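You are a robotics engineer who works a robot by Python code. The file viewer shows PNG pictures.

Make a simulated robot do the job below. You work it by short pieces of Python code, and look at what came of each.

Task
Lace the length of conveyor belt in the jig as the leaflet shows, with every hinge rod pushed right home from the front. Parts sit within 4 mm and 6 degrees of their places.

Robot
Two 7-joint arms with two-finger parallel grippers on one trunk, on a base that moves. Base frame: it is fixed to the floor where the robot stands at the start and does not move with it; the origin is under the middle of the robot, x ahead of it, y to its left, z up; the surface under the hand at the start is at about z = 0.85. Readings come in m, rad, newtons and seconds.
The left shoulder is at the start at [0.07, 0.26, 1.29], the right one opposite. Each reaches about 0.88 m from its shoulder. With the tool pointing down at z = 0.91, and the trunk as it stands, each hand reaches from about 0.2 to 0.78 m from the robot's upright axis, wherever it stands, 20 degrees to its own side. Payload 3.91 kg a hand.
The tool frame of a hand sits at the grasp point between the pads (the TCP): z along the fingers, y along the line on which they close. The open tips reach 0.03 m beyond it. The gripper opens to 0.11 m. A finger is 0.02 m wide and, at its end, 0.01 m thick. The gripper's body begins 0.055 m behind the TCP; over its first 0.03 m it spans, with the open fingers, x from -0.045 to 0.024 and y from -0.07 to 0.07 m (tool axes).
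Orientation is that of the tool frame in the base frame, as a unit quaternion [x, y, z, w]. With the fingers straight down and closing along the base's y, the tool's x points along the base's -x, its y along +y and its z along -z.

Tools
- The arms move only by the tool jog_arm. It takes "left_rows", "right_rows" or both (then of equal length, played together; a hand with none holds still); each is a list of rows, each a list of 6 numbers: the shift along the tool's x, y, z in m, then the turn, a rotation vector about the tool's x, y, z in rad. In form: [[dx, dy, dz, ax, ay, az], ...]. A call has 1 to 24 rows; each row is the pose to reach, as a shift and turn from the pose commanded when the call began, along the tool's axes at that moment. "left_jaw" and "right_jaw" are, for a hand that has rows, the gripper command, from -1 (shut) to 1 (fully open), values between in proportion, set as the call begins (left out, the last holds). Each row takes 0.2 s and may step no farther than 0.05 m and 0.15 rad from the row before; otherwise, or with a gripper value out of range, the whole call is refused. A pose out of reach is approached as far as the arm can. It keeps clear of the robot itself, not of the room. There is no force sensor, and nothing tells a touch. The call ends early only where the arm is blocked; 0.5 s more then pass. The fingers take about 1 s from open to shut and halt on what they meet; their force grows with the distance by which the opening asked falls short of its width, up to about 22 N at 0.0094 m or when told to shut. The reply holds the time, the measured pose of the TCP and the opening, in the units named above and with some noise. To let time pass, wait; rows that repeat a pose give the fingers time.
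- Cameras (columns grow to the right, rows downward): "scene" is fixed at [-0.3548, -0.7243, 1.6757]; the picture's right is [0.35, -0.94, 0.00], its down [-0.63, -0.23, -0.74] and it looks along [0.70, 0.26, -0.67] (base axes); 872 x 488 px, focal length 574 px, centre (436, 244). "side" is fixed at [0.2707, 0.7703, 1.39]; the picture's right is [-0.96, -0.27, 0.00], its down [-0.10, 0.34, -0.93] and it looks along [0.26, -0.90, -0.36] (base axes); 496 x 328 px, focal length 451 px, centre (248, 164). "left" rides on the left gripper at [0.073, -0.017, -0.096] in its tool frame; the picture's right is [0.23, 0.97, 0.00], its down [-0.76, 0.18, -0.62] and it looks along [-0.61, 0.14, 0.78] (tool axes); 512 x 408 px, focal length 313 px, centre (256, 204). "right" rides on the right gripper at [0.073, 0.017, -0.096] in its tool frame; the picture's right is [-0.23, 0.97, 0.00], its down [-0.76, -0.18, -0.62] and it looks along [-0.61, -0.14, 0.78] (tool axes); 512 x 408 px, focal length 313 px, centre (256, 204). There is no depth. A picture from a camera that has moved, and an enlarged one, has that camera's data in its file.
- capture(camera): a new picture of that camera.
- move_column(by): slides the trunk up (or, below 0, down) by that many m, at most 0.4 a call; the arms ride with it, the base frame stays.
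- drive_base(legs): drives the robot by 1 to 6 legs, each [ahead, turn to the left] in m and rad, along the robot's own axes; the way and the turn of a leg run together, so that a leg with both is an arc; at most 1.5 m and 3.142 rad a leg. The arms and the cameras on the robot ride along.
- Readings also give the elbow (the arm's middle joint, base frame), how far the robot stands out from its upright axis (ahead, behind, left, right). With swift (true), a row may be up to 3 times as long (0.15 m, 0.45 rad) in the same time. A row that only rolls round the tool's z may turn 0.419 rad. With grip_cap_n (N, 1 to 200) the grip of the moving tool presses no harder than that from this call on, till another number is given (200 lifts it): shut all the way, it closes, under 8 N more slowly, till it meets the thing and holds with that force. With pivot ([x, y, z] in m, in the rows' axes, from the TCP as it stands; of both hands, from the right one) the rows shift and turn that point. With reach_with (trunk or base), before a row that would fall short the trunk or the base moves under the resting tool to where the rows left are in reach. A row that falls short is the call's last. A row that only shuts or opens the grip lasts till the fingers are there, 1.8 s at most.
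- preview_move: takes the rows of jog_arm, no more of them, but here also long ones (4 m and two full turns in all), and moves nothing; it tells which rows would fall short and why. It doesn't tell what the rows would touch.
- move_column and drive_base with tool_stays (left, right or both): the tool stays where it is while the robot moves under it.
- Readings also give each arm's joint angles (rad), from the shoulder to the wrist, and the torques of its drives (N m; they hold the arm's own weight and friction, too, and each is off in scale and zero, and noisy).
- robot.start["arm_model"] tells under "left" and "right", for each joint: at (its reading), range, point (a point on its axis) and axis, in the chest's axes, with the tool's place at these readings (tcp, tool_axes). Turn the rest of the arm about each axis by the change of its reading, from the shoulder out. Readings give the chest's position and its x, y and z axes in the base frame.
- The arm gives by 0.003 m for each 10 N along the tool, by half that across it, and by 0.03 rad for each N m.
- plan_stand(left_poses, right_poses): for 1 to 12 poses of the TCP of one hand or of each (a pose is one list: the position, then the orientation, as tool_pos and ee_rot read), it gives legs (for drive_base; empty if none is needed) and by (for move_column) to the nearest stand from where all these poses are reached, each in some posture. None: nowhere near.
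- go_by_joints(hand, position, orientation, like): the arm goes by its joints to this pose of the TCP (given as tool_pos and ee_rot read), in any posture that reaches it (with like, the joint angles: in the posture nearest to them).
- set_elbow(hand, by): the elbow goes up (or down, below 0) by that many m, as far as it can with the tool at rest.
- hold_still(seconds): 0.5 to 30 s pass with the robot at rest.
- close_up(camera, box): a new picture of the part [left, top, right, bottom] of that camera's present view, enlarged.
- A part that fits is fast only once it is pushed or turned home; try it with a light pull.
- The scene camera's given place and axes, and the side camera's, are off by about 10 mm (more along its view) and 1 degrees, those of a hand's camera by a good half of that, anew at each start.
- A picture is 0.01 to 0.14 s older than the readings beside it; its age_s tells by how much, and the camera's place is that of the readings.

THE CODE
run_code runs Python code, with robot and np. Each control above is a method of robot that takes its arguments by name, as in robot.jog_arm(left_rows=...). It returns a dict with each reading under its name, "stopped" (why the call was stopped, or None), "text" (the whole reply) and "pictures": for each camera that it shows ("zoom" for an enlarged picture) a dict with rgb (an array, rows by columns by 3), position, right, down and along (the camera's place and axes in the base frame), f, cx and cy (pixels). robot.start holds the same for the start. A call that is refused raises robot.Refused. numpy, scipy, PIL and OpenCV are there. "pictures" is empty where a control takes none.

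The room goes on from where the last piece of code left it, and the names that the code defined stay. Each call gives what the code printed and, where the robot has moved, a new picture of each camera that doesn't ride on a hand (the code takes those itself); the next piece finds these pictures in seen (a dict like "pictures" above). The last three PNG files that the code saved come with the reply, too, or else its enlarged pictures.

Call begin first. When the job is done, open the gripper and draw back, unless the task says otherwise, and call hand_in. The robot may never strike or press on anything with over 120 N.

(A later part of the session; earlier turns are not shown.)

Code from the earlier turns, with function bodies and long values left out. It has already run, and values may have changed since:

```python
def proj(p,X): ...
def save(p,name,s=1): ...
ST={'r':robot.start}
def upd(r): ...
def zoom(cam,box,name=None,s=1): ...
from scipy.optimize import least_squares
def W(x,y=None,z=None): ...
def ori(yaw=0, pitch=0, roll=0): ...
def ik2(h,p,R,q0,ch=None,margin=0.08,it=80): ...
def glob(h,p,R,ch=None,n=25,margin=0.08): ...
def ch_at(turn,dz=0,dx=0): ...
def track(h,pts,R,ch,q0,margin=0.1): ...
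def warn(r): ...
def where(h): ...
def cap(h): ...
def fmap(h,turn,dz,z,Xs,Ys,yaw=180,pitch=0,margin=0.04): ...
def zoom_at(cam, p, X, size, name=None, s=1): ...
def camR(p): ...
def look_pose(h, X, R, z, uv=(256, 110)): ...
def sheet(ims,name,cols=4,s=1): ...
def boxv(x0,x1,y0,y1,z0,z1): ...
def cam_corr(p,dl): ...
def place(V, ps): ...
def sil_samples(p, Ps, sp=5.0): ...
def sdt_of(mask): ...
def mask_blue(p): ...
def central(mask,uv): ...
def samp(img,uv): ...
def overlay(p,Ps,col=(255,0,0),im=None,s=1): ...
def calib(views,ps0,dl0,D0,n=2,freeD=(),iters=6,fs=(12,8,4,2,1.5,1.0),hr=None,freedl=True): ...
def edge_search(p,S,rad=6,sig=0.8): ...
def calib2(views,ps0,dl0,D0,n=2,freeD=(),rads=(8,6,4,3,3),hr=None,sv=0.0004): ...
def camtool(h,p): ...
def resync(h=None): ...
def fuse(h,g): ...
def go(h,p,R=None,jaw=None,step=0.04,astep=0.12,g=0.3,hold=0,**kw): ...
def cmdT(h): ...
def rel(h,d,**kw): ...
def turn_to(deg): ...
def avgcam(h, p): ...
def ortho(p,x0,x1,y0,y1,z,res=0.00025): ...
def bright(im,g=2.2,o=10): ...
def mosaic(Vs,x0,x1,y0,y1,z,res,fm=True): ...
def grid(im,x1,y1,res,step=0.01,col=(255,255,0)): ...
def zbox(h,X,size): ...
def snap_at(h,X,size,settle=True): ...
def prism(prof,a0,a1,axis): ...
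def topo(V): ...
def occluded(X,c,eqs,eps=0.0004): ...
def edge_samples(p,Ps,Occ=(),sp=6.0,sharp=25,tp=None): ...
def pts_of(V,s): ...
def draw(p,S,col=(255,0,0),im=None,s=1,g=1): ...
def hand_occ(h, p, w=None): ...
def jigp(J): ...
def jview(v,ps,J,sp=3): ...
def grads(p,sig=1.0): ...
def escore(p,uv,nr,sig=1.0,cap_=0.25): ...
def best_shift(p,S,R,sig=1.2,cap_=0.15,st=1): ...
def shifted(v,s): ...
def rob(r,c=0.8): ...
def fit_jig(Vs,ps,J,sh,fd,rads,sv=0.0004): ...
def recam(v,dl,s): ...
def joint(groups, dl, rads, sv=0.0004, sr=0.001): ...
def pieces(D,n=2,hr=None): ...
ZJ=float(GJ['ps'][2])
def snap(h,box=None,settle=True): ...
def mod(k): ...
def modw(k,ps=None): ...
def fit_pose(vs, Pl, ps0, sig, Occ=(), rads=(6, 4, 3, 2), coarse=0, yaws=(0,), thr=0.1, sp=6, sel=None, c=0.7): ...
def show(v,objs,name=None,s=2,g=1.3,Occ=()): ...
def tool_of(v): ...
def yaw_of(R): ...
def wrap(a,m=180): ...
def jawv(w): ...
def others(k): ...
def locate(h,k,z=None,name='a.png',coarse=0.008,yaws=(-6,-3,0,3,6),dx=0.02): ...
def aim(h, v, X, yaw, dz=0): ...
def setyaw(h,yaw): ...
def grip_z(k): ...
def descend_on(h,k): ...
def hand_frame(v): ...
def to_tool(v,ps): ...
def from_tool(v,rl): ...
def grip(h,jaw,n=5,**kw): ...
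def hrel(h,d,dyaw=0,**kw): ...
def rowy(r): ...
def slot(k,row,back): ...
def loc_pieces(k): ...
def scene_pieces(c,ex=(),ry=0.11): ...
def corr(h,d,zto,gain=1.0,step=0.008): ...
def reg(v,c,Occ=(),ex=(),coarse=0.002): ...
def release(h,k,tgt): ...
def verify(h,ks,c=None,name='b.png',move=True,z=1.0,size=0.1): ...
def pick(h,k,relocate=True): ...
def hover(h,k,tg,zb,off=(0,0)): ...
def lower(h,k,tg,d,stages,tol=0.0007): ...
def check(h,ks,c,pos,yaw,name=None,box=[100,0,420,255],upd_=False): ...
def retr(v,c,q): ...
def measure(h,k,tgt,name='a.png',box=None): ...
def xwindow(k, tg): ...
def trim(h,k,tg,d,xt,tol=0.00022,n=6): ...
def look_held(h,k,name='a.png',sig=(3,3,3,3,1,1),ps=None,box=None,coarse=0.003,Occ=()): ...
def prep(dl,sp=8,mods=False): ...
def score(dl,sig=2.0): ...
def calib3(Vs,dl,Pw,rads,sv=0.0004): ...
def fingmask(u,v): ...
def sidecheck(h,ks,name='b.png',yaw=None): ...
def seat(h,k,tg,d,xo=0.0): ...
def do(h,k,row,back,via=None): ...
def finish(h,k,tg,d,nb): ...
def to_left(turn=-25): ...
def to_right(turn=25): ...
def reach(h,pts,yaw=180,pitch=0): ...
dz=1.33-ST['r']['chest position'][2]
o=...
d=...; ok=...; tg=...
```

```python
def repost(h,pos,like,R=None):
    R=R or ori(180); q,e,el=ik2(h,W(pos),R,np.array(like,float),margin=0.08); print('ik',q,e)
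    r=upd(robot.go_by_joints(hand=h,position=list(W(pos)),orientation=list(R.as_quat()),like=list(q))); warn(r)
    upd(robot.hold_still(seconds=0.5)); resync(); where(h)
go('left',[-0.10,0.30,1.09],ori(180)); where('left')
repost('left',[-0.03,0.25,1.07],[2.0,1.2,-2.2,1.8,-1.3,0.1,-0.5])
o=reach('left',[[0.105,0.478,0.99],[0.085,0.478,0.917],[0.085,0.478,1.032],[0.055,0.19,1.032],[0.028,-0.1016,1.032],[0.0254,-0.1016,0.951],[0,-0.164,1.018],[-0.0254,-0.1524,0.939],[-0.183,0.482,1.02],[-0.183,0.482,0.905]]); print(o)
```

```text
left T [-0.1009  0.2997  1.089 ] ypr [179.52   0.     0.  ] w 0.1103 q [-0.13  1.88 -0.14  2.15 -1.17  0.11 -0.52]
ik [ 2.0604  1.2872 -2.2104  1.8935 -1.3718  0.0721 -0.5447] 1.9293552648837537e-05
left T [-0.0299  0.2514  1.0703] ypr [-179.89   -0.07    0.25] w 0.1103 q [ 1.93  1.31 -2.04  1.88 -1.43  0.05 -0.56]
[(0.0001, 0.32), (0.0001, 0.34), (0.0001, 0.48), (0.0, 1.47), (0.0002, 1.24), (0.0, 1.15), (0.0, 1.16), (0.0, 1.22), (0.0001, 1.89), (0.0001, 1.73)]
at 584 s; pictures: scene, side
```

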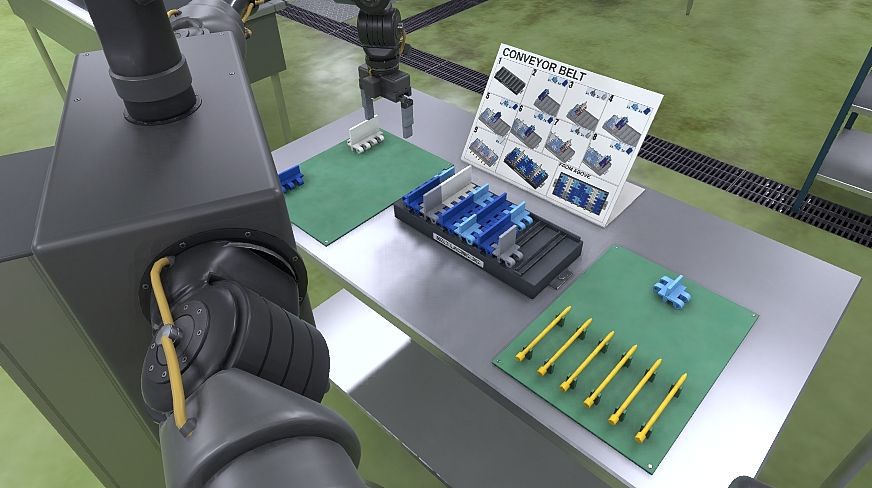

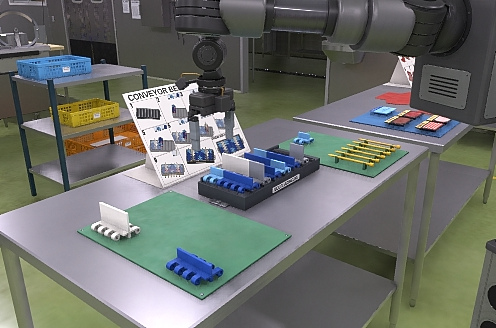

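```python
ok=pick('left','W2'); where('left'); print(ok)
if ok and ST['hi']['inl']>0.7:
    tg=slot('W2',6,True); print(xwindow('W2',tg)); ok=hover('left','W2',tg,0.072,(0.003,-0.0005)); where('left')
    if ok:
        u,q,d=measure('left','W2',tg); ok,d=seat('left','W2',tg,d,xo=0.002); print(ok)
        if ok: u=finish('left','W2',tg,d,['G2','L4','B2'])
```

```text
W2 [ 0.083   0.4791  0.8563  1.7645 -0.0554 -0.1053] {'n': 694, 'inl': 0.82, 'med': 0.33}
W2 in tool [ -0.67  -0.3  -61.32  -0.04   0.03  -0.27] {'n': 541, 'inl': 0.75, 'med': 0.31}
width 0.0056
W2 in tool [  0.88  -0.12 -61.19  -0.01  -0.18  -0.29] {'n': 470, 'inl': 0.77, 'med': 0.29}
left T [0.0835 0.4776 1.0323] ypr [-178.36    0.07   -0.25] w 0.0056 q [ 1.65  1.11 -2.22  0.53 -1.29  0.5  -1.61]
True
(np.float64(-5.197798174145542e-05), np.float64(0.0009226930433405018))
left T [ 0.0258 -0.102   1.0229] ypr [179.64   0.31  -0.18] w 0.0056 q [ 1.69  0.38 -2.    1.31 -1.22  0.2  -0.18]
OFF [ 2.28  0.22 72.55 -0.22 -0.56  0.02] cmd-tool [ 0.6 -0.3 -0.4] slip [ 0.1  0.3 -0.2] | reg 0.8 [-0.3, -0.1, -0.8] nb [-0.02  0.03 -0.11] [536, 0.82, 0.36] held 0.73
window -0.05 0.92 aim 0.44
OFF [ 2.38 -0.14 44.4   0.26 -0.51 -0.05] cmd-tool [ 0.2 -0.2  0.3] slip [ 0.2  0.5 -0.2] | reg 0.78 [-1.1, 0.0, 0.2] nb [ 0.03 -0.03 -0.04] [614, 0.78, 0.35] held 0.73
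OFF [ 1.53 -0.4  26.86 -0.2  -0.5   0.01] cmd-tool [0.8 0.2 1.5] slip [ 0.2  0.4 -0.2] | reg 0.78 [-0.2, -0.4, -0.4] nb [ 0.02  0.01 -0.02] [731, 0.78, 0.37] held 0.8
OFF [ 1.5   0.22 22.66  0.32 -0.57  0.02] cmd-tool [ 0.3 -0.   0.8] slip [ 0.3  0.4 -0.3] | reg 0.76 [-0.7, -0.4, -0.3] nb [ 0.05 -0.01  0.09] [712, 0.78, 0.37] held 0.8
OFF [ 0.15  0.11 20.03 -0.25 -0.46  0.04] cmd-tool [ 0.9 -0.1  0.2] slip [ 0.2  0.4 -0.2] | reg 0.79 [-0.2, -0.3, -0.7] nb [ 0.08 -0.02  0.07] [722, 0.8, 0.36] held 0.77
OFF [ 0.73 -0.3  12.55 -0.16 -0.55  0.03] cmd-tool [0.4 0.4 0.7] slip [ 0.3  0.6 -0.3] | reg 0.77 [-0.8, -0.0, -0.6] nb [ 0.09 -0.    0.07] [740, 0.82, 0.38] held 0.78
OFF [ 0.69 -0.02  7.53 -0.18 -0.59  0.07] cmd-tool [0.3 0.3 0. ] slip [ 0.2  0.5 -0.2] | reg 0.79 [0.1, -0.4, -0.2] nb [0.09 0.01 0.08] [739, 0.84, 0.4] held 0.74
OFF [ 0.32  0.03  0.55  0.21 -0.3  -0.23] cmd-tool [ 0.2 -0.  -0.2] slip [ 0.2  0.4 -0.1] | reg 0.78 [-0.8, -0.4, 0.0] nb [ 0.12 -0.01  0.16] [764, 0.83, 0.42] held 0.76
True
open 0.0258
reg {'n': 750, 'inl': 0.85, 'med': 0.32, 'd': [-0.3, 0.1, -0.2, -0.0, 0.0, -0.0]}
   W2 [ 0.06 -0.31  0.21  0.18 -0.06  0.09] {'n': 398, 'inl': 0.9, 'med': 0.41}
   G2 [-0.09  0.09  0.14 -0.16  0.1   0.03] {'n': 204, 'inl': 0.77, 'med': 0.29}
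   L4 [ 0.81  0.32  0.18  0.19 -0.03  0.17] {'n': 126, 'inl': 0.88, 'med': 0.43}
   B2 [ 1.16 -0.31  0.31  0.19  0.26  0.36] {'n': 272, 'inl': 0.83, 'med': 0.36}
at 617 s; pictures: scene, side, p.png, a.png, b.png
```

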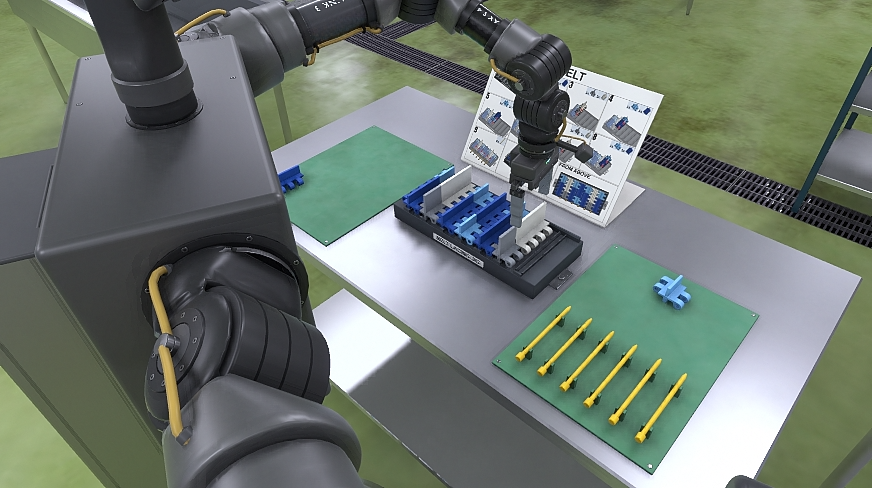

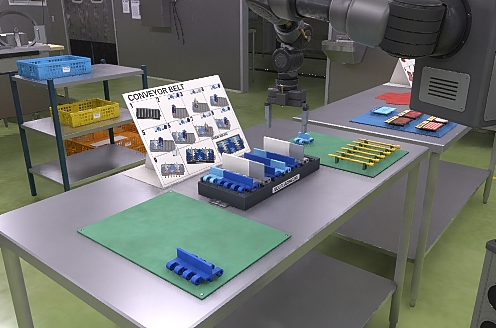

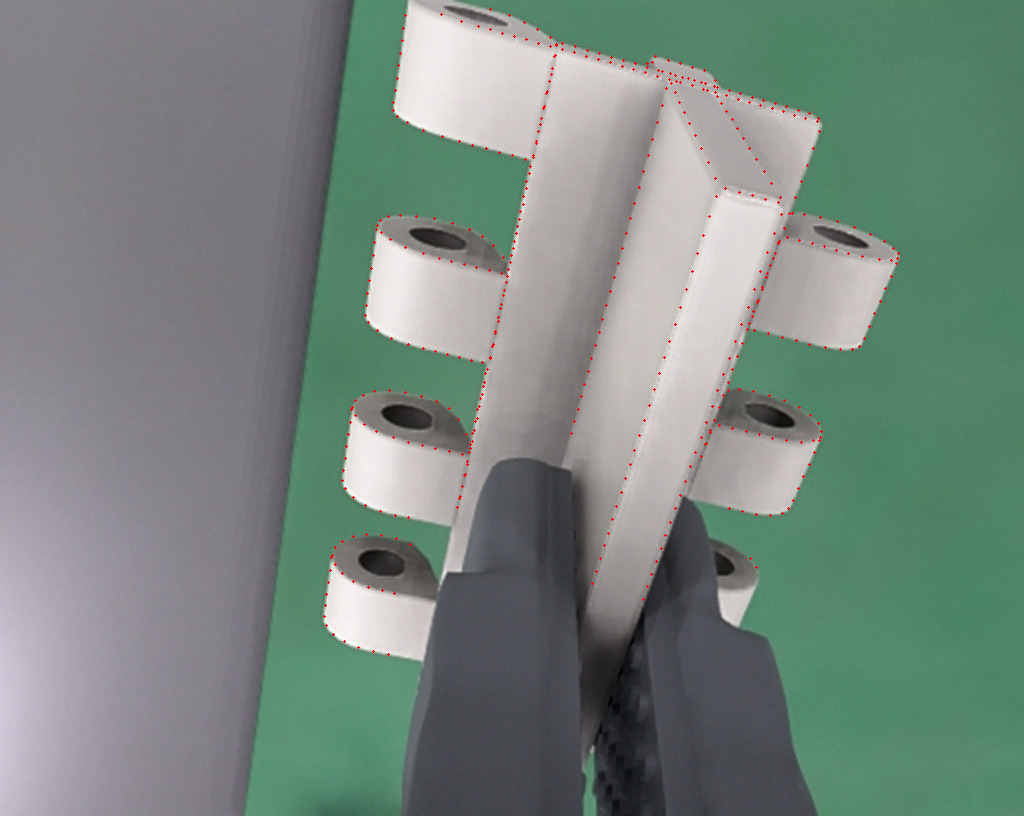

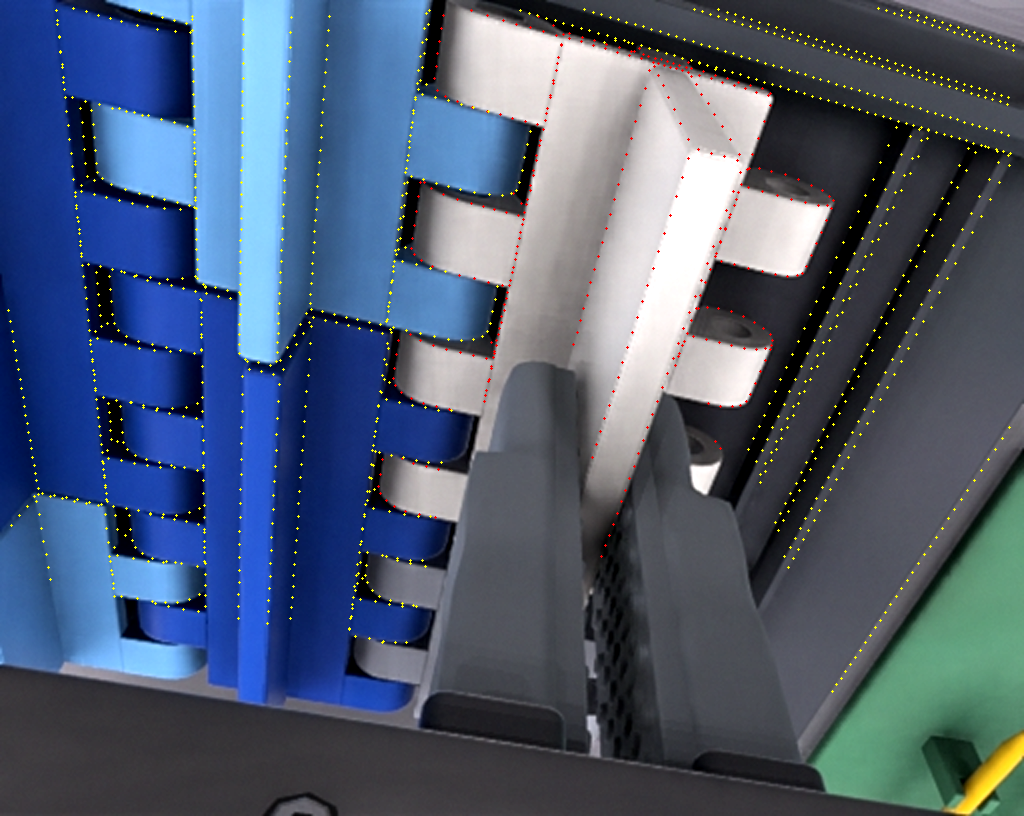

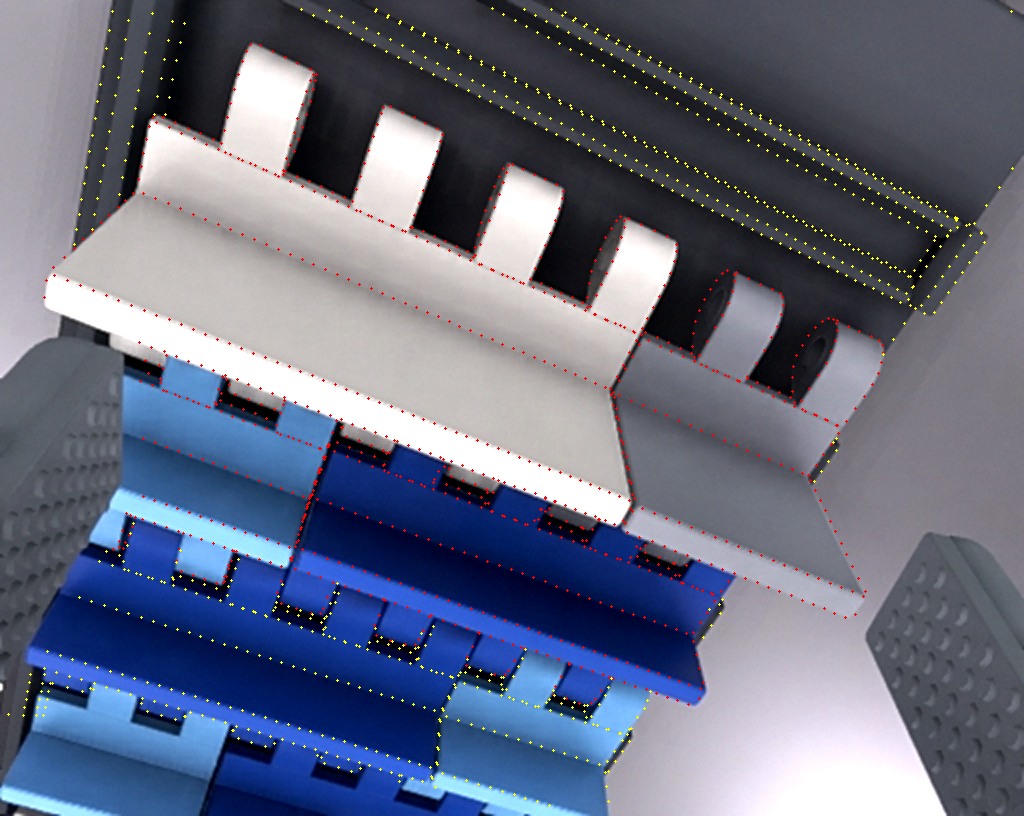

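```python
go('left',[cmdT('left')[0],cmdT('left')[1],1.03],ori(180)); go('left',[-0.05,0.15,1.03],ori(170))
turn_to(-6); where('left')
ok=pick('left','B3'); where('left'); print(ok)
if ok and ST['hi']['inl']>0.7:
    go('left',[-0.12,0.36,1.03]); turn_to(-27); where('left')
    tg=slot('B3',7,False); print(xwindow('B3',tg)); ok=hover('left','B3',tg,0.045,(0.0,-0.0008)); where('left')
    if ok:
        u,q,d=measure('left','B3',tg); ok,d=seat('left','B3',tg,d,xo=0.0); print(ok)
        if ok: u=finish('left','B3',tg,d,['G2','W2'])
```

```text
base [-0.0203, -0.2745, -0.51] -6.2675397680676115
left T [-0.1499  0.3324  1.0321] ypr [-170.14   -0.13   -0.1 ] w 0.1098 q [ 1.82  1.07 -2.1   1.99 -1.24 -0.01 -0.4 ]
B3 [-0.185   0.4823  0.8558 -2.9156 -0.0045  0.0653] {'n': 649, 'inl': 0.88, 'med': 0.3}
B3 in tool [  0.93   0.28 -48.73   0.03  -0.23   0.07] {'n': 524, 'inl': 0.84, 'med': 0.37}
width 0.0051
B3 in tool [ -0.21  -0.16 -48.83  -0.09   0.36   0.02] {'n': 459, 'inl': 0.87, 'med': 0.35}
left T [-0.1852  0.483   1.0213] ypr [177.08  -0.03  -0.11] w 0.0051 q [ 1.79  1.41 -2.03  1.79 -1.33 -0.02 -1.14]
True
base [-0.0283, -0.2735, -0.873] -27.065907731316493
left T [-0.0061  0.1505  1.0301] ypr [156.18  -0.11   0.05] w 0.0051 q [ 1.77  1.08 -2.01  1.82 -1.29  0.02 -0.79]
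(np.float64(-0.0008000892050797539), np.float64(0.0007782070788027607))
left T [-0.0259 -0.1543  0.9831] ypr [-179.78    0.2    -0.16] w 0.0051 q [ 1.62  0.3  -2.01  1.38 -1.16  0.12  0.01]
OFF [ 0.55 -0.37 43.75  0.19  0.08  0.21] cmd-tool [-0.5 -0.6  1.1] slip [ 0.1  0.2 -0.1] | reg 0.78 [-1.2, -0.8, -0.4] nb [ 0.03 -0.    0.1 ] [575, 0.78, 0.45] held 0.81
window -0.8 0.78 aim 0.0
OFF [ 0.76  0.47 28.79 -0.38 -0.13  0.18] cmd-tool [-1.2 -1.1  0.3] slip [ 0.2  0.1 -0.4] | reg 0.81 [-1.0, 0.2, -0.7] nb [-0.01  0.01 -0.01] [516, 0.85, 0.38] held 0.79
OFF [-0.    0.51 22.56  0.11 -0.15  0.13] cmd-tool [-1.1 -1.6 -0.3] slip [ 0.2  0.1 -0.5] | reg 0.8 [-1.0, -0.2, -0.5] nb [ 0.04 -0.01  0.04] [550, 0.84, 0.41] held 0.79
OFF [ 0.27  0.26 19.92  0.06 -0.26  0.09] cmd-tool [-1.3 -1.7 -0.7] slip [ 0.2  0.1 -0.5] | reg 0.78 [-0.2, 0.1, -0.4] nb [-0.    0.03 -0.09] [579, 0.78, 0.38] held 0.79
OFF [ 0.5  -0.16 12.    0.09 -0.2   0.14] cmd-tool [-1.5 -1.2  0.2] slip [ 0.2  0.2 -0.5] | reg 0.82 [0.1, -0.2, -0.1] nb [ 0.    0.05 -0.06] [672, 0.88, 0.4] held 0.8
OFF [ 0.34  0.14  7.74  0.1  -0.33  0.11] cmd-tool [-1.6 -1.4 -0.3] slip [ 0.3  0.4 -0.6] | reg 0.83 [-0.4, -0.3, -0.9] nb [-0.02  0.04 -0.09] [691, 0.89, 0.39] held 0.79
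OFF [ 0.28 -0.2   0.22  0.06 -0.18  0.18] cmd-tool [-1.8 -1.1  0. ] slip [ 0.3  0.6 -0.5] | reg 0.77 [-0.4, 0.2, -0.6] nb [ 0.05 -0.05  0.12] [765, 0.8, 0.38] held 0.8
True
open 0.0262
reg {'n': 500, 'inl': 0.9, 'med': 0.29, 'd': [-0.3, 0.2, -0.5, 0.0, -0.0, -0.0]}
   B3 [ 0.31 -0.42  0.26 -0.03 -0.07  0.15] {'n': 490, 'inl': 0.79, 'med': 0.3}
   G2 [ 0.26  0.11  0.12 -0.44  0.25  0.09] {'n': 140, 'inl': 0.86, 'med': 0.46}
   W2 [ 0.02 -0.4   0.19  0.12  0.06  0.12] {'n': 272, 'inl': 0.91, 'med': 0.42}
at 658 s; pictures: scene, side, p.png, a.png, b.png
```

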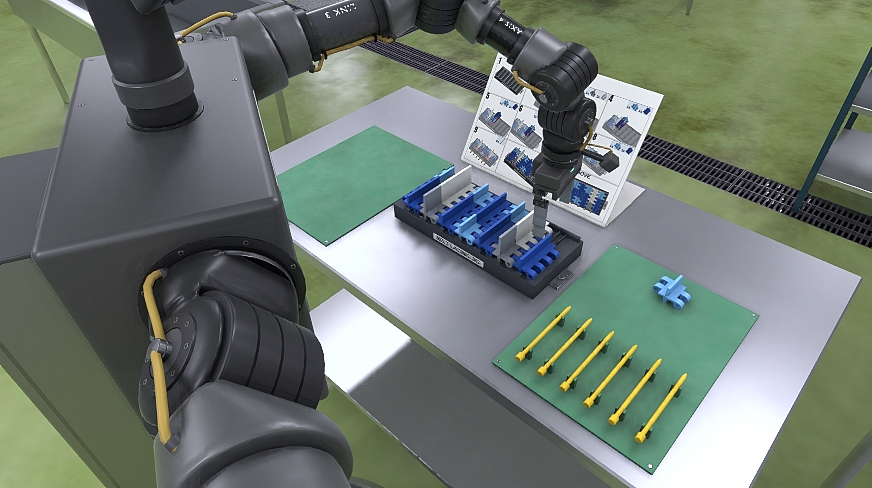

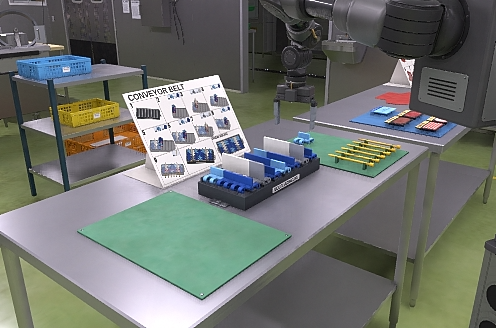

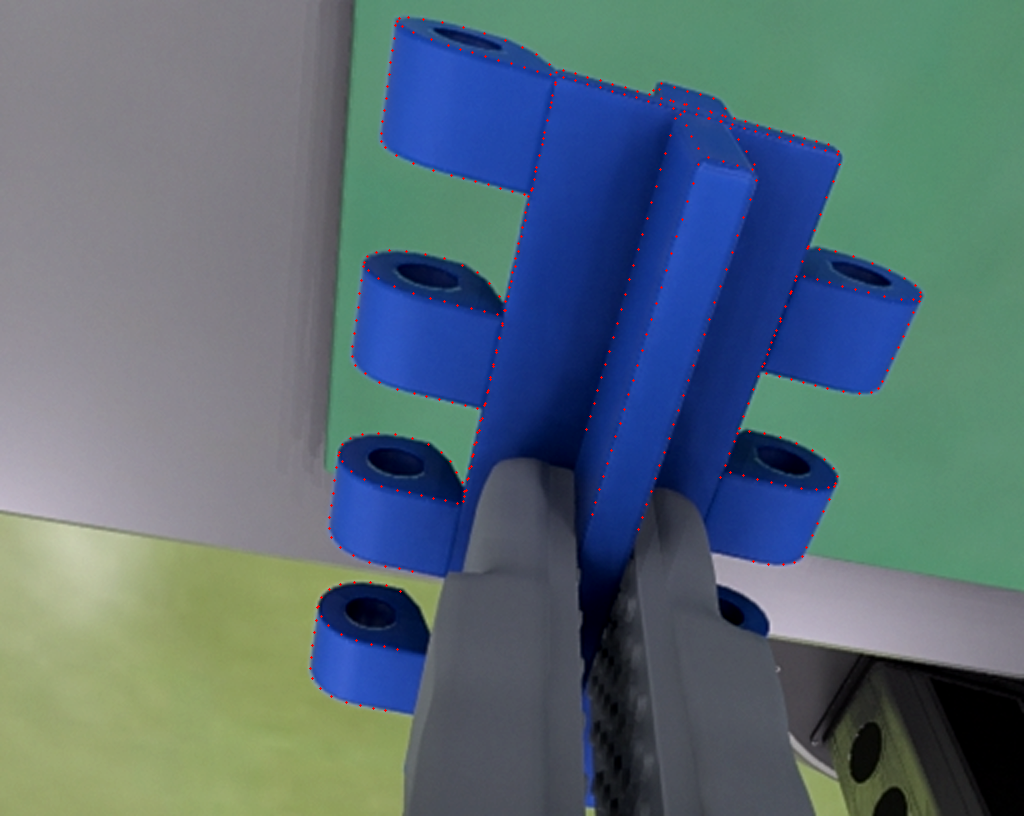

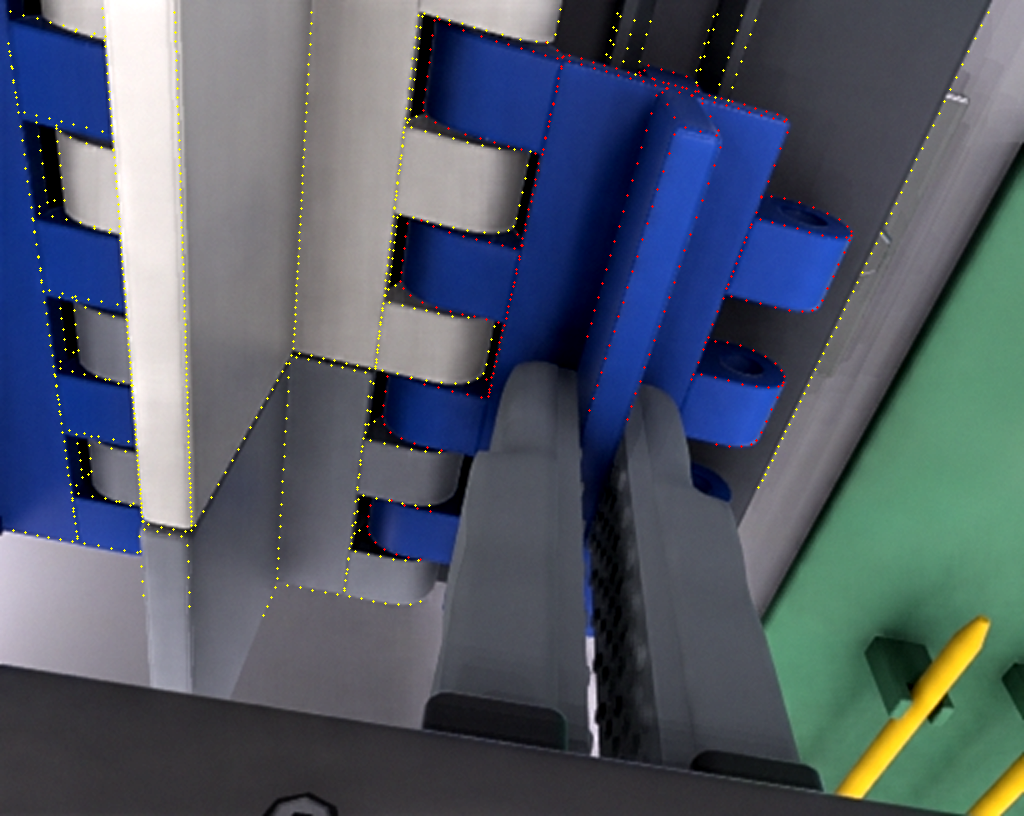

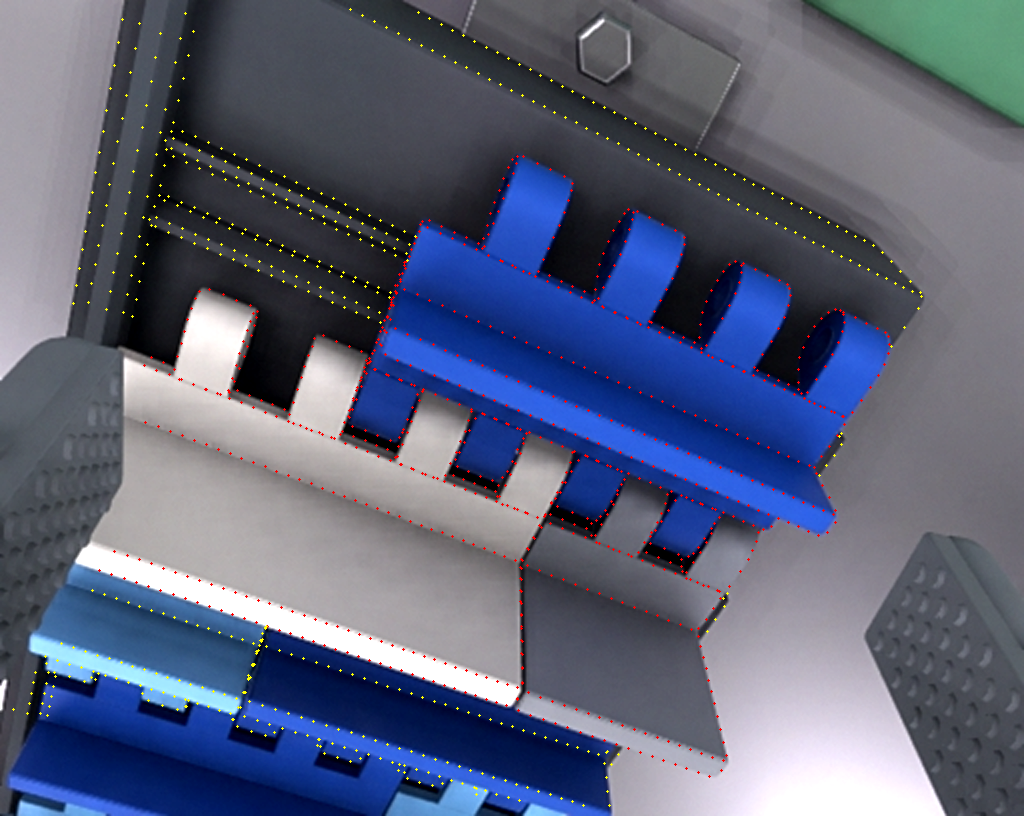

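```python
go('left',[cmdT('left')[0],cmdT('left')[1],1.04]); go('left',[-0.05,0.20,1.05],ori(170)); turn_to(18); where('left'); where('right')
o=reach('right',[[0.119,-0.389,0.975],[0.099,-0.389,0.905],[0.05,-0.1524,0.94]]); print(o)
if max(x[0] for x in o)<1e-3:
    ok,tg,d=do('right','L3',7,True); print(ok)
    if ok: u=finish('right','L3',tg,d,['B3','W2','G2'])
```

```text
base [-0.0248, -0.2731, -0.115] 16.36429313959991
left T [-0.3778  0.5303  1.0487] ypr [-146.38    0.32    0.26] w 0.1095 q [ 2.01  1.23 -2.23  2.02 -1.29  0.02 -0.53]
right T [-0.156  -0.4404  1.0695] ypr [170.54  -0.11   0.03] w 0.1099 q [ 2.24  1.44 -2.32  2.16 -1.46  0.02 -0.43]
[(0.0, 0.77), (0.0, 0.78), (0.0001, 1.16)]
L3 [ 0.1006 -0.3889  0.8558 -3.3297  0.0279 -0.0738] {'n': 492, 'inl': 0.92, 'med': 0.45}
L3 in tool [ -1.15  -0.54 -48.72  -0.14   0.28  -0.14] {'n': 257, 'inl': 0.88, 'med': 0.42}
width 0.005
L3 in tool [ -0.47   0.53 -48.2   -0.09   0.49   0.13] {'n': 247, 'inl': 0.91, 'med': 0.33}
OFF [ 4.47 -0.84 45.47  0.05  0.42  0.13] cmd-tool [-0.7  0.3 -0.3] slip [ 0.1  0.2 -0.1] | reg 0.77 [0.2, -0.2, 0.1] nb [0.23 0.1  0.12] [275, 0.89, 0.36] held 0.93
window -0.39 0.88 aim 0.24
OFF [ 1.5  -0.27 28.05  0.04  0.45  0.17] cmd-tool [ 0.   0.4 -0.3] slip [ 0.1  0.1 -0.1] | reg 0.78 [-0.9, -0.2, -0.2] nb [0.22 0.11 0.02] [277, 0.84, 0.28] held 0.93
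OFF [ 0.53  0.17 22.25  0.06  0.44  0.1 ] cmd-tool [ 0.4  0.1 -0.6] slip [ 0.1  0.1 -0.1] | reg 0.82 [-0.1, 0.3, -0.1] nb [0.17 0.08 0.01] [275, 0.81, 0.44] held 0.9
OFF [ 0.54  0.28 19.8   0.03  0.46  0.1 ] cmd-tool [ 0.1 -0.1 -0.9] slip [ 0.1  0.1 -0.1] | reg 0.81 [-0.1, -0.3, 0.2] nb [0.21 0.08 0.06] [276, 0.86, 0.34] held 0.92
OFF [-0.23  0.4  12.74 -0.    0.49  0.11] cmd-tool [ 0.9 -0.2 -0.9] slip [ 0.   0.1 -0.1] | reg 0.79 [-0.6, 0.3, -0.2] nb [ 0.17  0.09 -0.05] [283, 0.84, 0.29] held 0.94
OFF [-0.12  0.59  6.3   0.02  0.58  0.07] cmd-tool [ 1.1 -0.7 -0.1] slip [0.1 0.2 0. ] | reg 0.77 [-0.3, 0.1, -0.4] nb [ 0.19  0.15 -0.07] [291, 0.82, 0.33] held 0.91
OFF [0.02 0.1  0.98 0.01 0.57 0.13] cmd-tool [ 1.2 -0.6 -0.6] slip [ 0.1  0.3 -0. ] | reg 0.79 [-0.2, 0.4, 0.1] nb [ 0.21  0.12 -0.02] [314, 0.8, 0.38] held 0.95
True
open 0.0261
reg {'n': 363, 'inl': 0.85, 'med': 0.33, 'd': [-0.1, -0.6, -0.0, 0.0, 0.0, -0.0]}
   L3 [ 0.54  0.38  0.07  0.1  -0.03  0.13] {'n': 217, 'inl': 0.89, 'med': 0.24}
   B3 [ 0.39 -0.24  0.33 -0.01 -0.07  0.17] {'n': 451, 'inl': 0.79, 'med': 0.27}
   W2 [ 0.16 -0.14  0.14  0.11 -0.    0.13] {'n': 283, 'inl': 0.99, 'med': 0.23}
   G2 [ 0.69  0.27  0.24 -0.78 -0.12  0.04] {'n': 172, 'inl': 0.69, 'med': 0.35}
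at 693 s; pictures: scene, side, p.png, a.png, b.png
```

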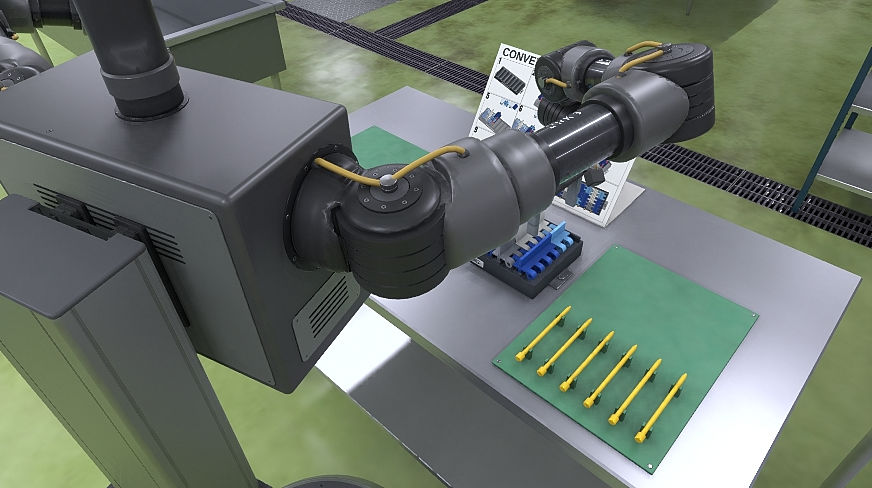

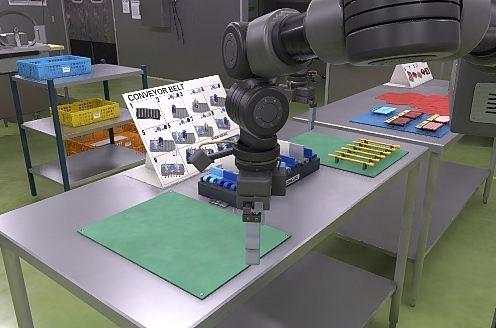

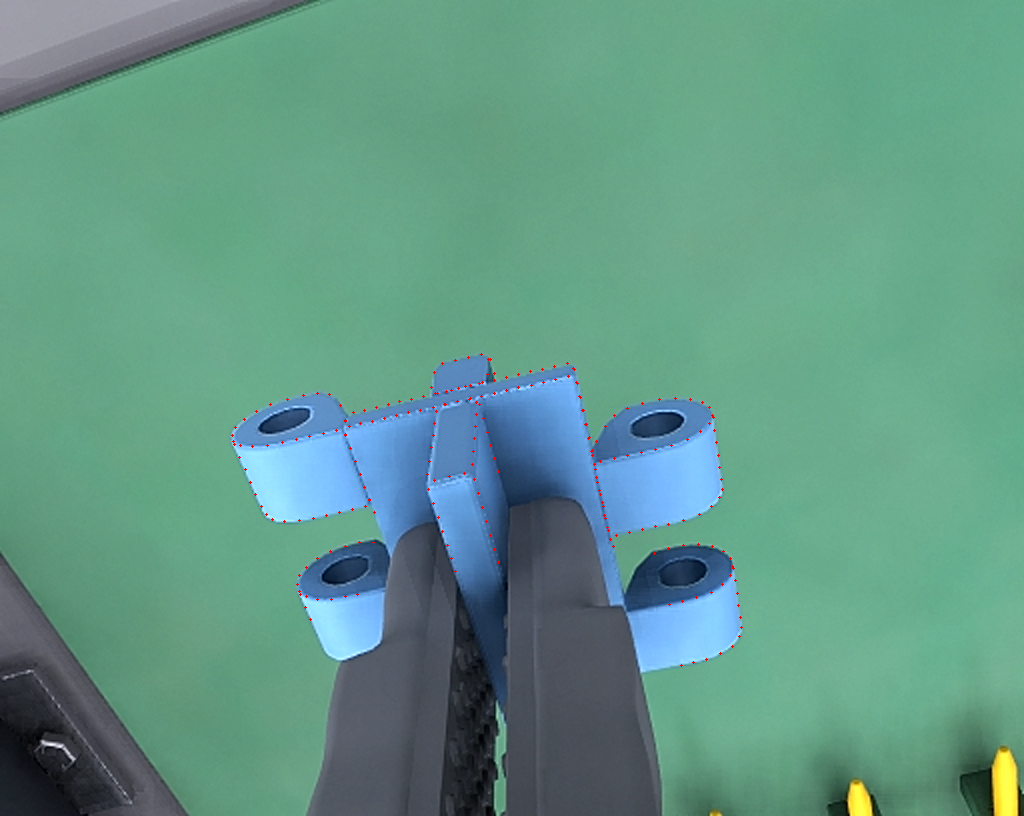

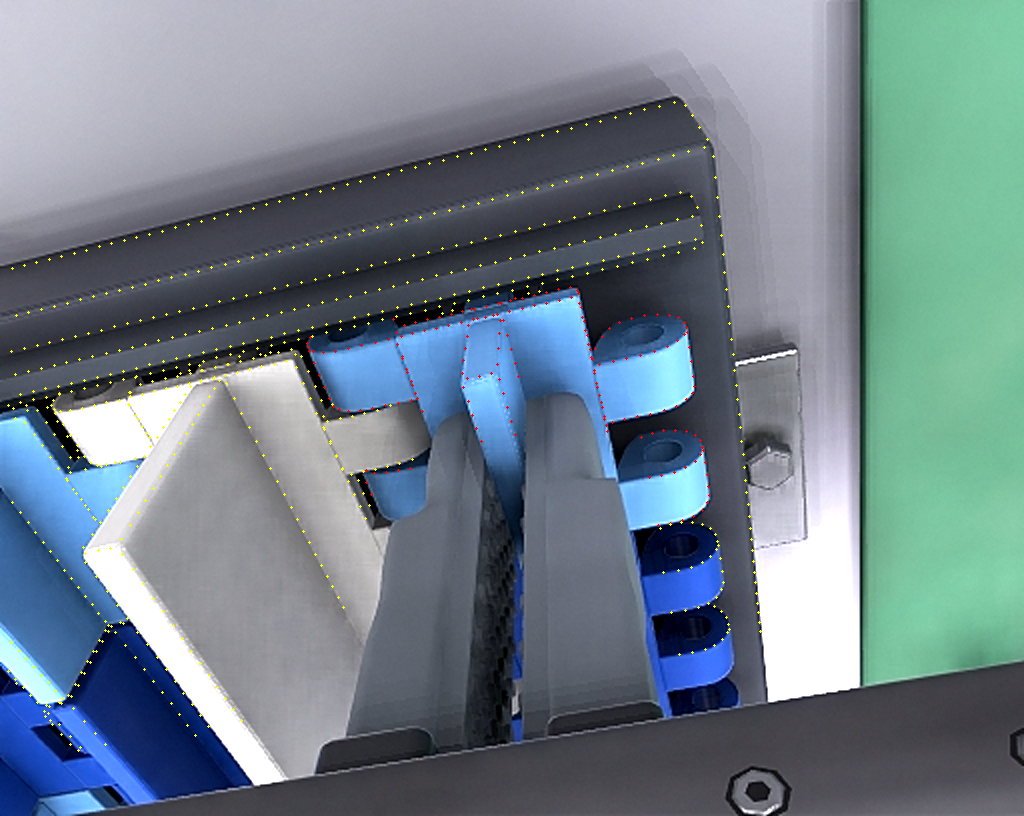

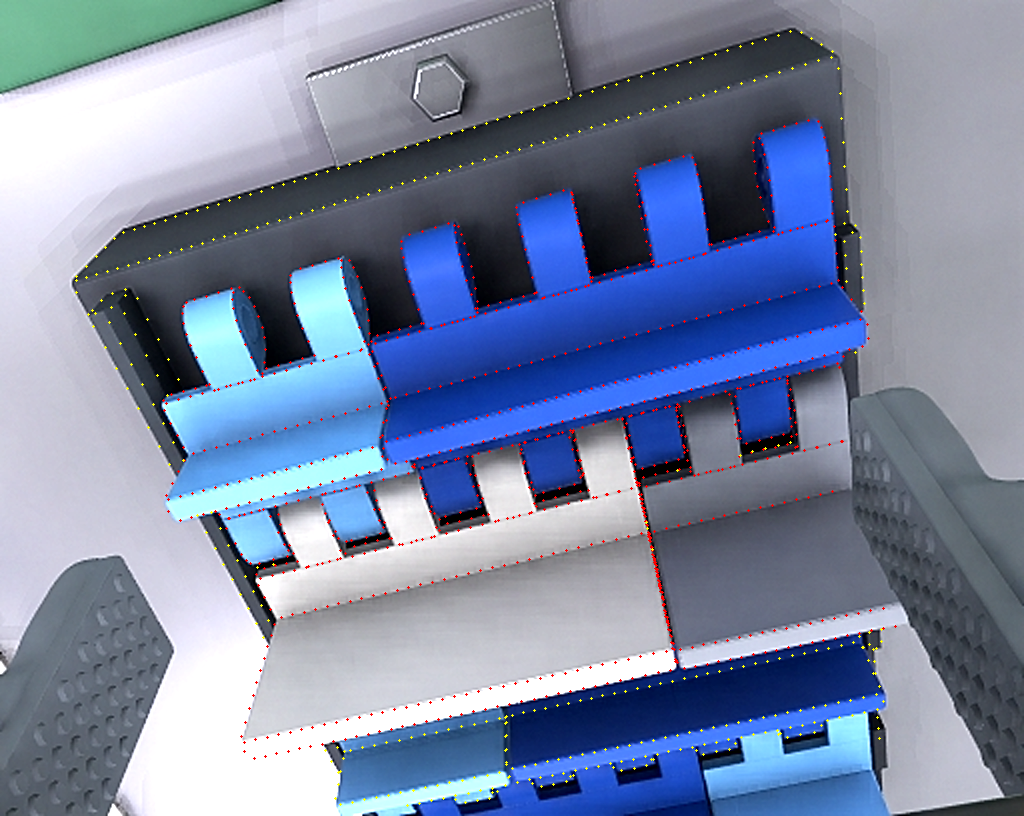

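```python
go('left',[-0.10,0.42,1.10],ori(190)); where('left')
go('right',[-0.05,-0.26,1.03],ori(120))
VRD=[]
for tp_,yaw in (([-0.155,-0.29,0.99],90),([-0.14,-0.28,0.99],140),([-0.11,-0.29,0.99],180),([-0.15,-0.28,0.99],230),([-0.155,-0.285,0.99],270),([-0.155,-0.36,0.975],270)):
    r=go('right',tp_,ori(yaw)); VRD.append(snap('right',[92,0,412,255]))
where('right')
RDm=dict(r=0.0036,rt=0.0017,lt=0.010,ls=0.150,rh=0.0062,lh=0.012)
A24=np.arange(24)*np.pi/12
def ring(x,r): return np.c_[np.full(24,x),r*np.cos(A24),r*np.sin(A24)]
def rodp(D):
    # origin on the axis at the head's underside, x toward the tip
    return [np.r_[ring(0,D['r']),ring(D['ls']-D['lt'],D['r']),ring(D['ls'],D['rt'])],np.r_[ring(-D['lh'],D['rh']),ring(0,D['rh'])]]
RY=[-0.2695,-0.3145,-0.3595,-0.4045,-0.4495,-0.4945]
sheet([draw(v,edge_samples(v,[place(x,[-0.224,y,0.877,0]) for y in RY for x in rodp(RDm)],hand_occ('right',v),4)) for v in VRD],'s.png',3,1.2)
```

```text
left T [-0.1019  0.4206  1.0992] ypr [-170.13    0.13    0.1 ] w 0.1095 q [ 1.88  0.41 -2.18  1.22 -1.21  0.43 -0.89]
right T [-0.1548 -0.358   0.9764] ypr [-90.05   0.16  -0.03] w 0.1098 q [ 1.81  1.2  -2.22  2.18 -1.17 -0.17 -1.93]
at 710 s; pictures: scene, side, s.png
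```

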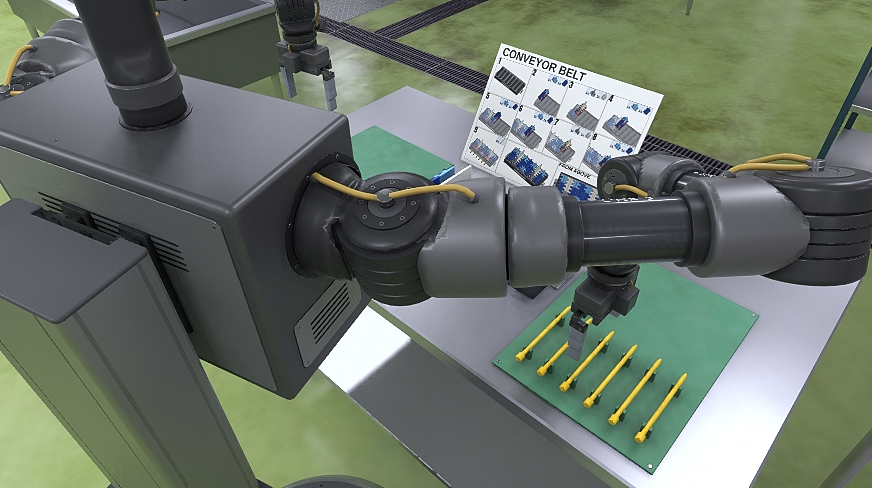

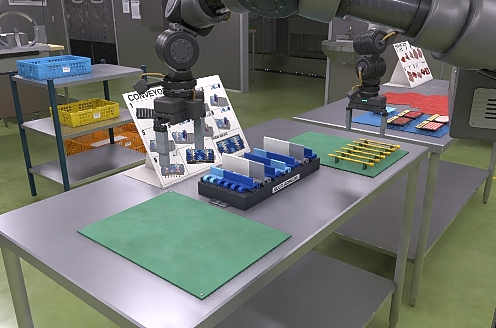

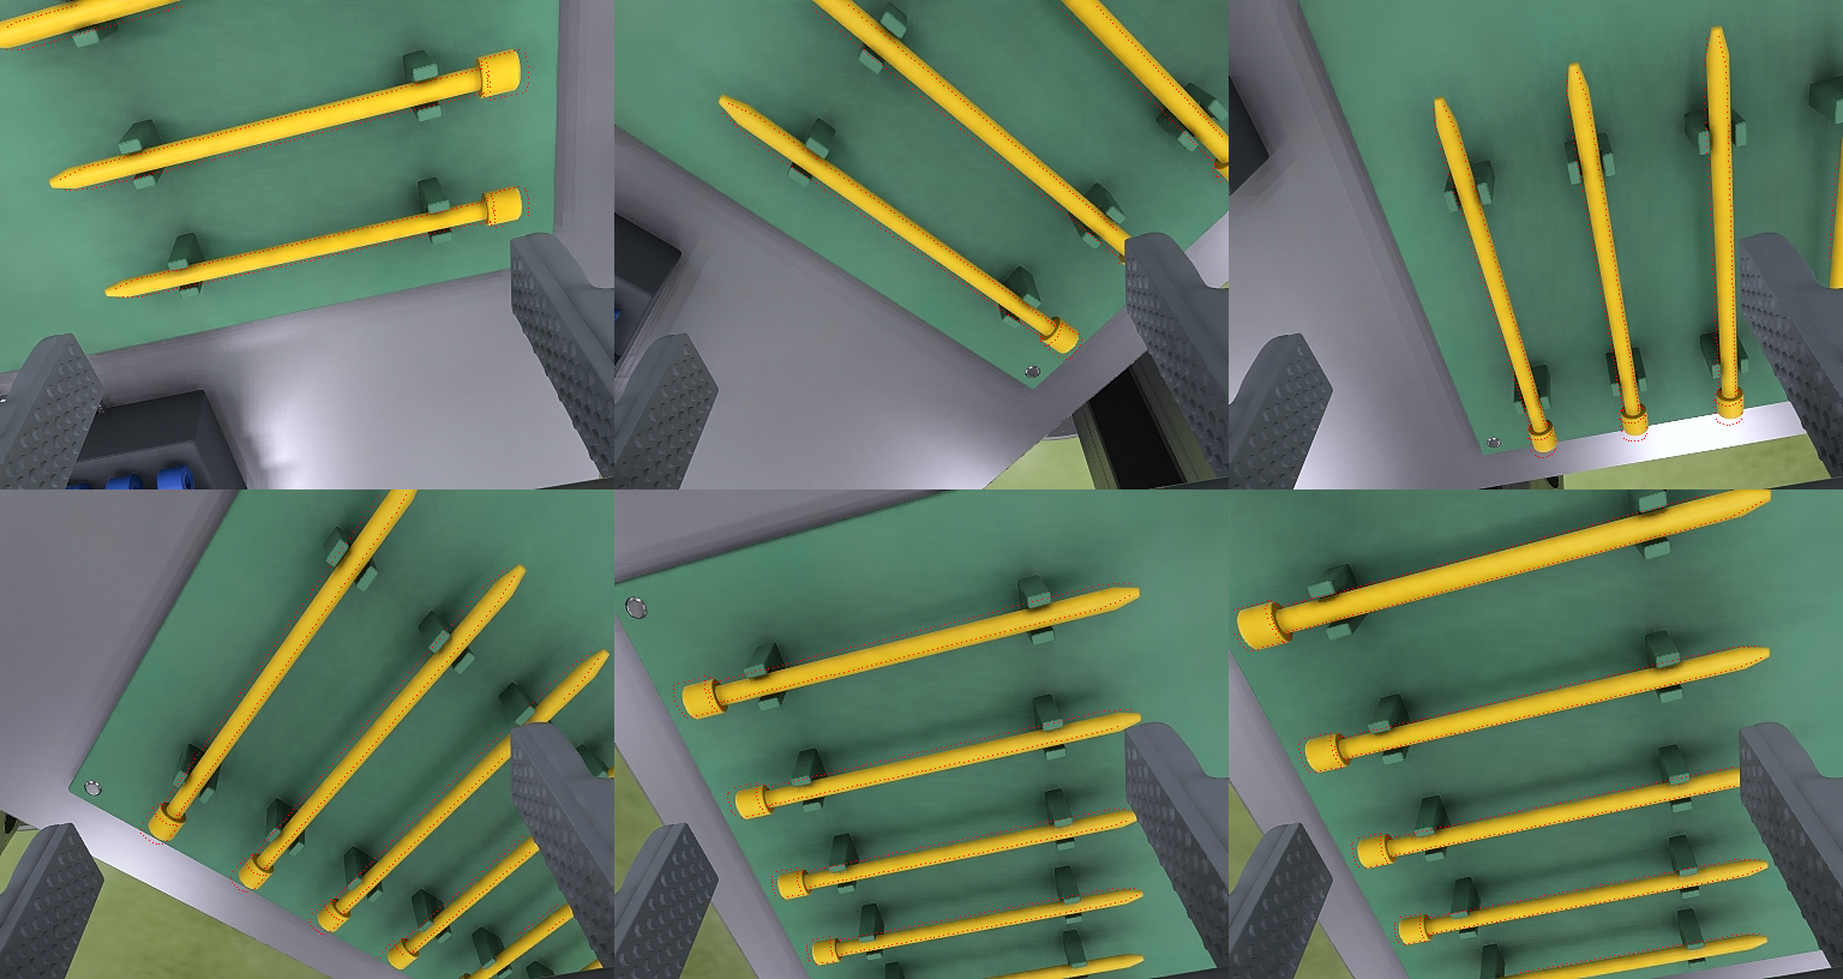

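```python
def rods_all(D): return [x+[0,-i*D['pitch'],0] for i in range(6) for x in rodp(D)]
def fit_group(Vs,ps,D,fn,fd,rads,sv=0.0004):
    nv=len(Vs); D=dict(D); sh=np.zeros((nv,3)); ps=np.array(ps,float)
    for rad in rads:
        Ps=[place(x,ps) for x in fn(D)]; tp=[topo(x) for x in Ps]; S=[];E=[]
        for v,s_ in zip(Vs,sh):
            s=edge_samples(shifted(v,s_),Ps,hand_occ(v['h'],v),4,tp=tp); s=s[s[:,8]>0]; e,b=edge_search(v,s,rad); S.append(s[b>0.3]); E.append(e[b>0.3])
        def f(x):
            Dn=dict(D); Dn.update({k:x[4+3*nv+i]*1e-3 for i,k in enumerate(fd)})
            V=place(np.concatenate(fn(Dn)),x[:4]*[1e-3,1e-3,1e-3,1])
            res=[rob(((proj(shifted(v,s_*1e-3),pts_of(V,s))-e)*s[:,4:6]).sum(1),0.8) for v,s,e,s_ in zip(Vs,S,E,x[4:4+3*nv].reshape(-1,3))]
            return np.concatenate(res+[3*x[4:4+3*nv]*1e-3/sv,0.3*(x[4+3*nv:]-x0[4+3*nv:])])
        x0=np.r_[ps*[1e3,1e3,1e3,1],sh.ravel()*1e3,[D[k]*1e3 for k in fd]]
        so=least_squares(f,x0,max_nfev=8); x=so.x
        ps=x[:4]*[1e-3,1e-3,1e-3,1]; sh=x[4:4+3*nv].reshape(-1,3)*1e-3; D.update({k:x[4+3*nv+i]*1e-3 for i,k in enumerate(fd)})
        print(rad,np.round(np.median(np.abs(so.fun)),2),ps)
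    return ps,D,sh
RDm['pitch']=0.045
psR,RD1,shRd=fit_group(VRD,[-0.2225,-0.2705,0.877,0],RDm,rods_all,['r','rt','lt','ls','rh','lh','pitch'],[5,4,3,2,2])
print({k:round(float(v)*1e3,2) for k,v in RD1.items()})
sheet([draw(v,edge_samples(shifted(v,s),[place(x,psR) for x in rods_all(RD1)],hand_occ('right',v),4)) for v,s in list(zip(VRD,shRd))[::2]],'s.png',3,1.2)
# side camera
sd=robot.capture(camera='side')['pictures']['side']
zs=zoom('side',[192,140,332,233]); 
c=np.array([0,0,ZJ]); Psc,nj=scene_pieces(c,ry=0.3); Pw=[W(x+c) for x in Psc]
S=edge_samples(zs,Pw,(),3); save(draw(zs,S,s=3,g=1.3),'a.png')
```

```text
5 0.15 [-0.2222 -0.2706  0.8772 -0.0602]
4 0.13 [-0.2222 -0.2706  0.8772 -0.0612]
3 0.13 [-0.2222 -0.2706  0.8773 -0.0605]
2 0.13 [-0.2221 -0.2706  0.8773 -0.0614]
2 0.13 [-0.2221 -0.2706  0.8773 -0.062 ]
{'r': 3.5, 'rt': 1.18, 'lt': 8.85, 'ls': 151.18, 'rh': 5.93, 'lh': 11.21, 'pitch': 45.06}
at 710 s; pictures: s.png, a.png
```

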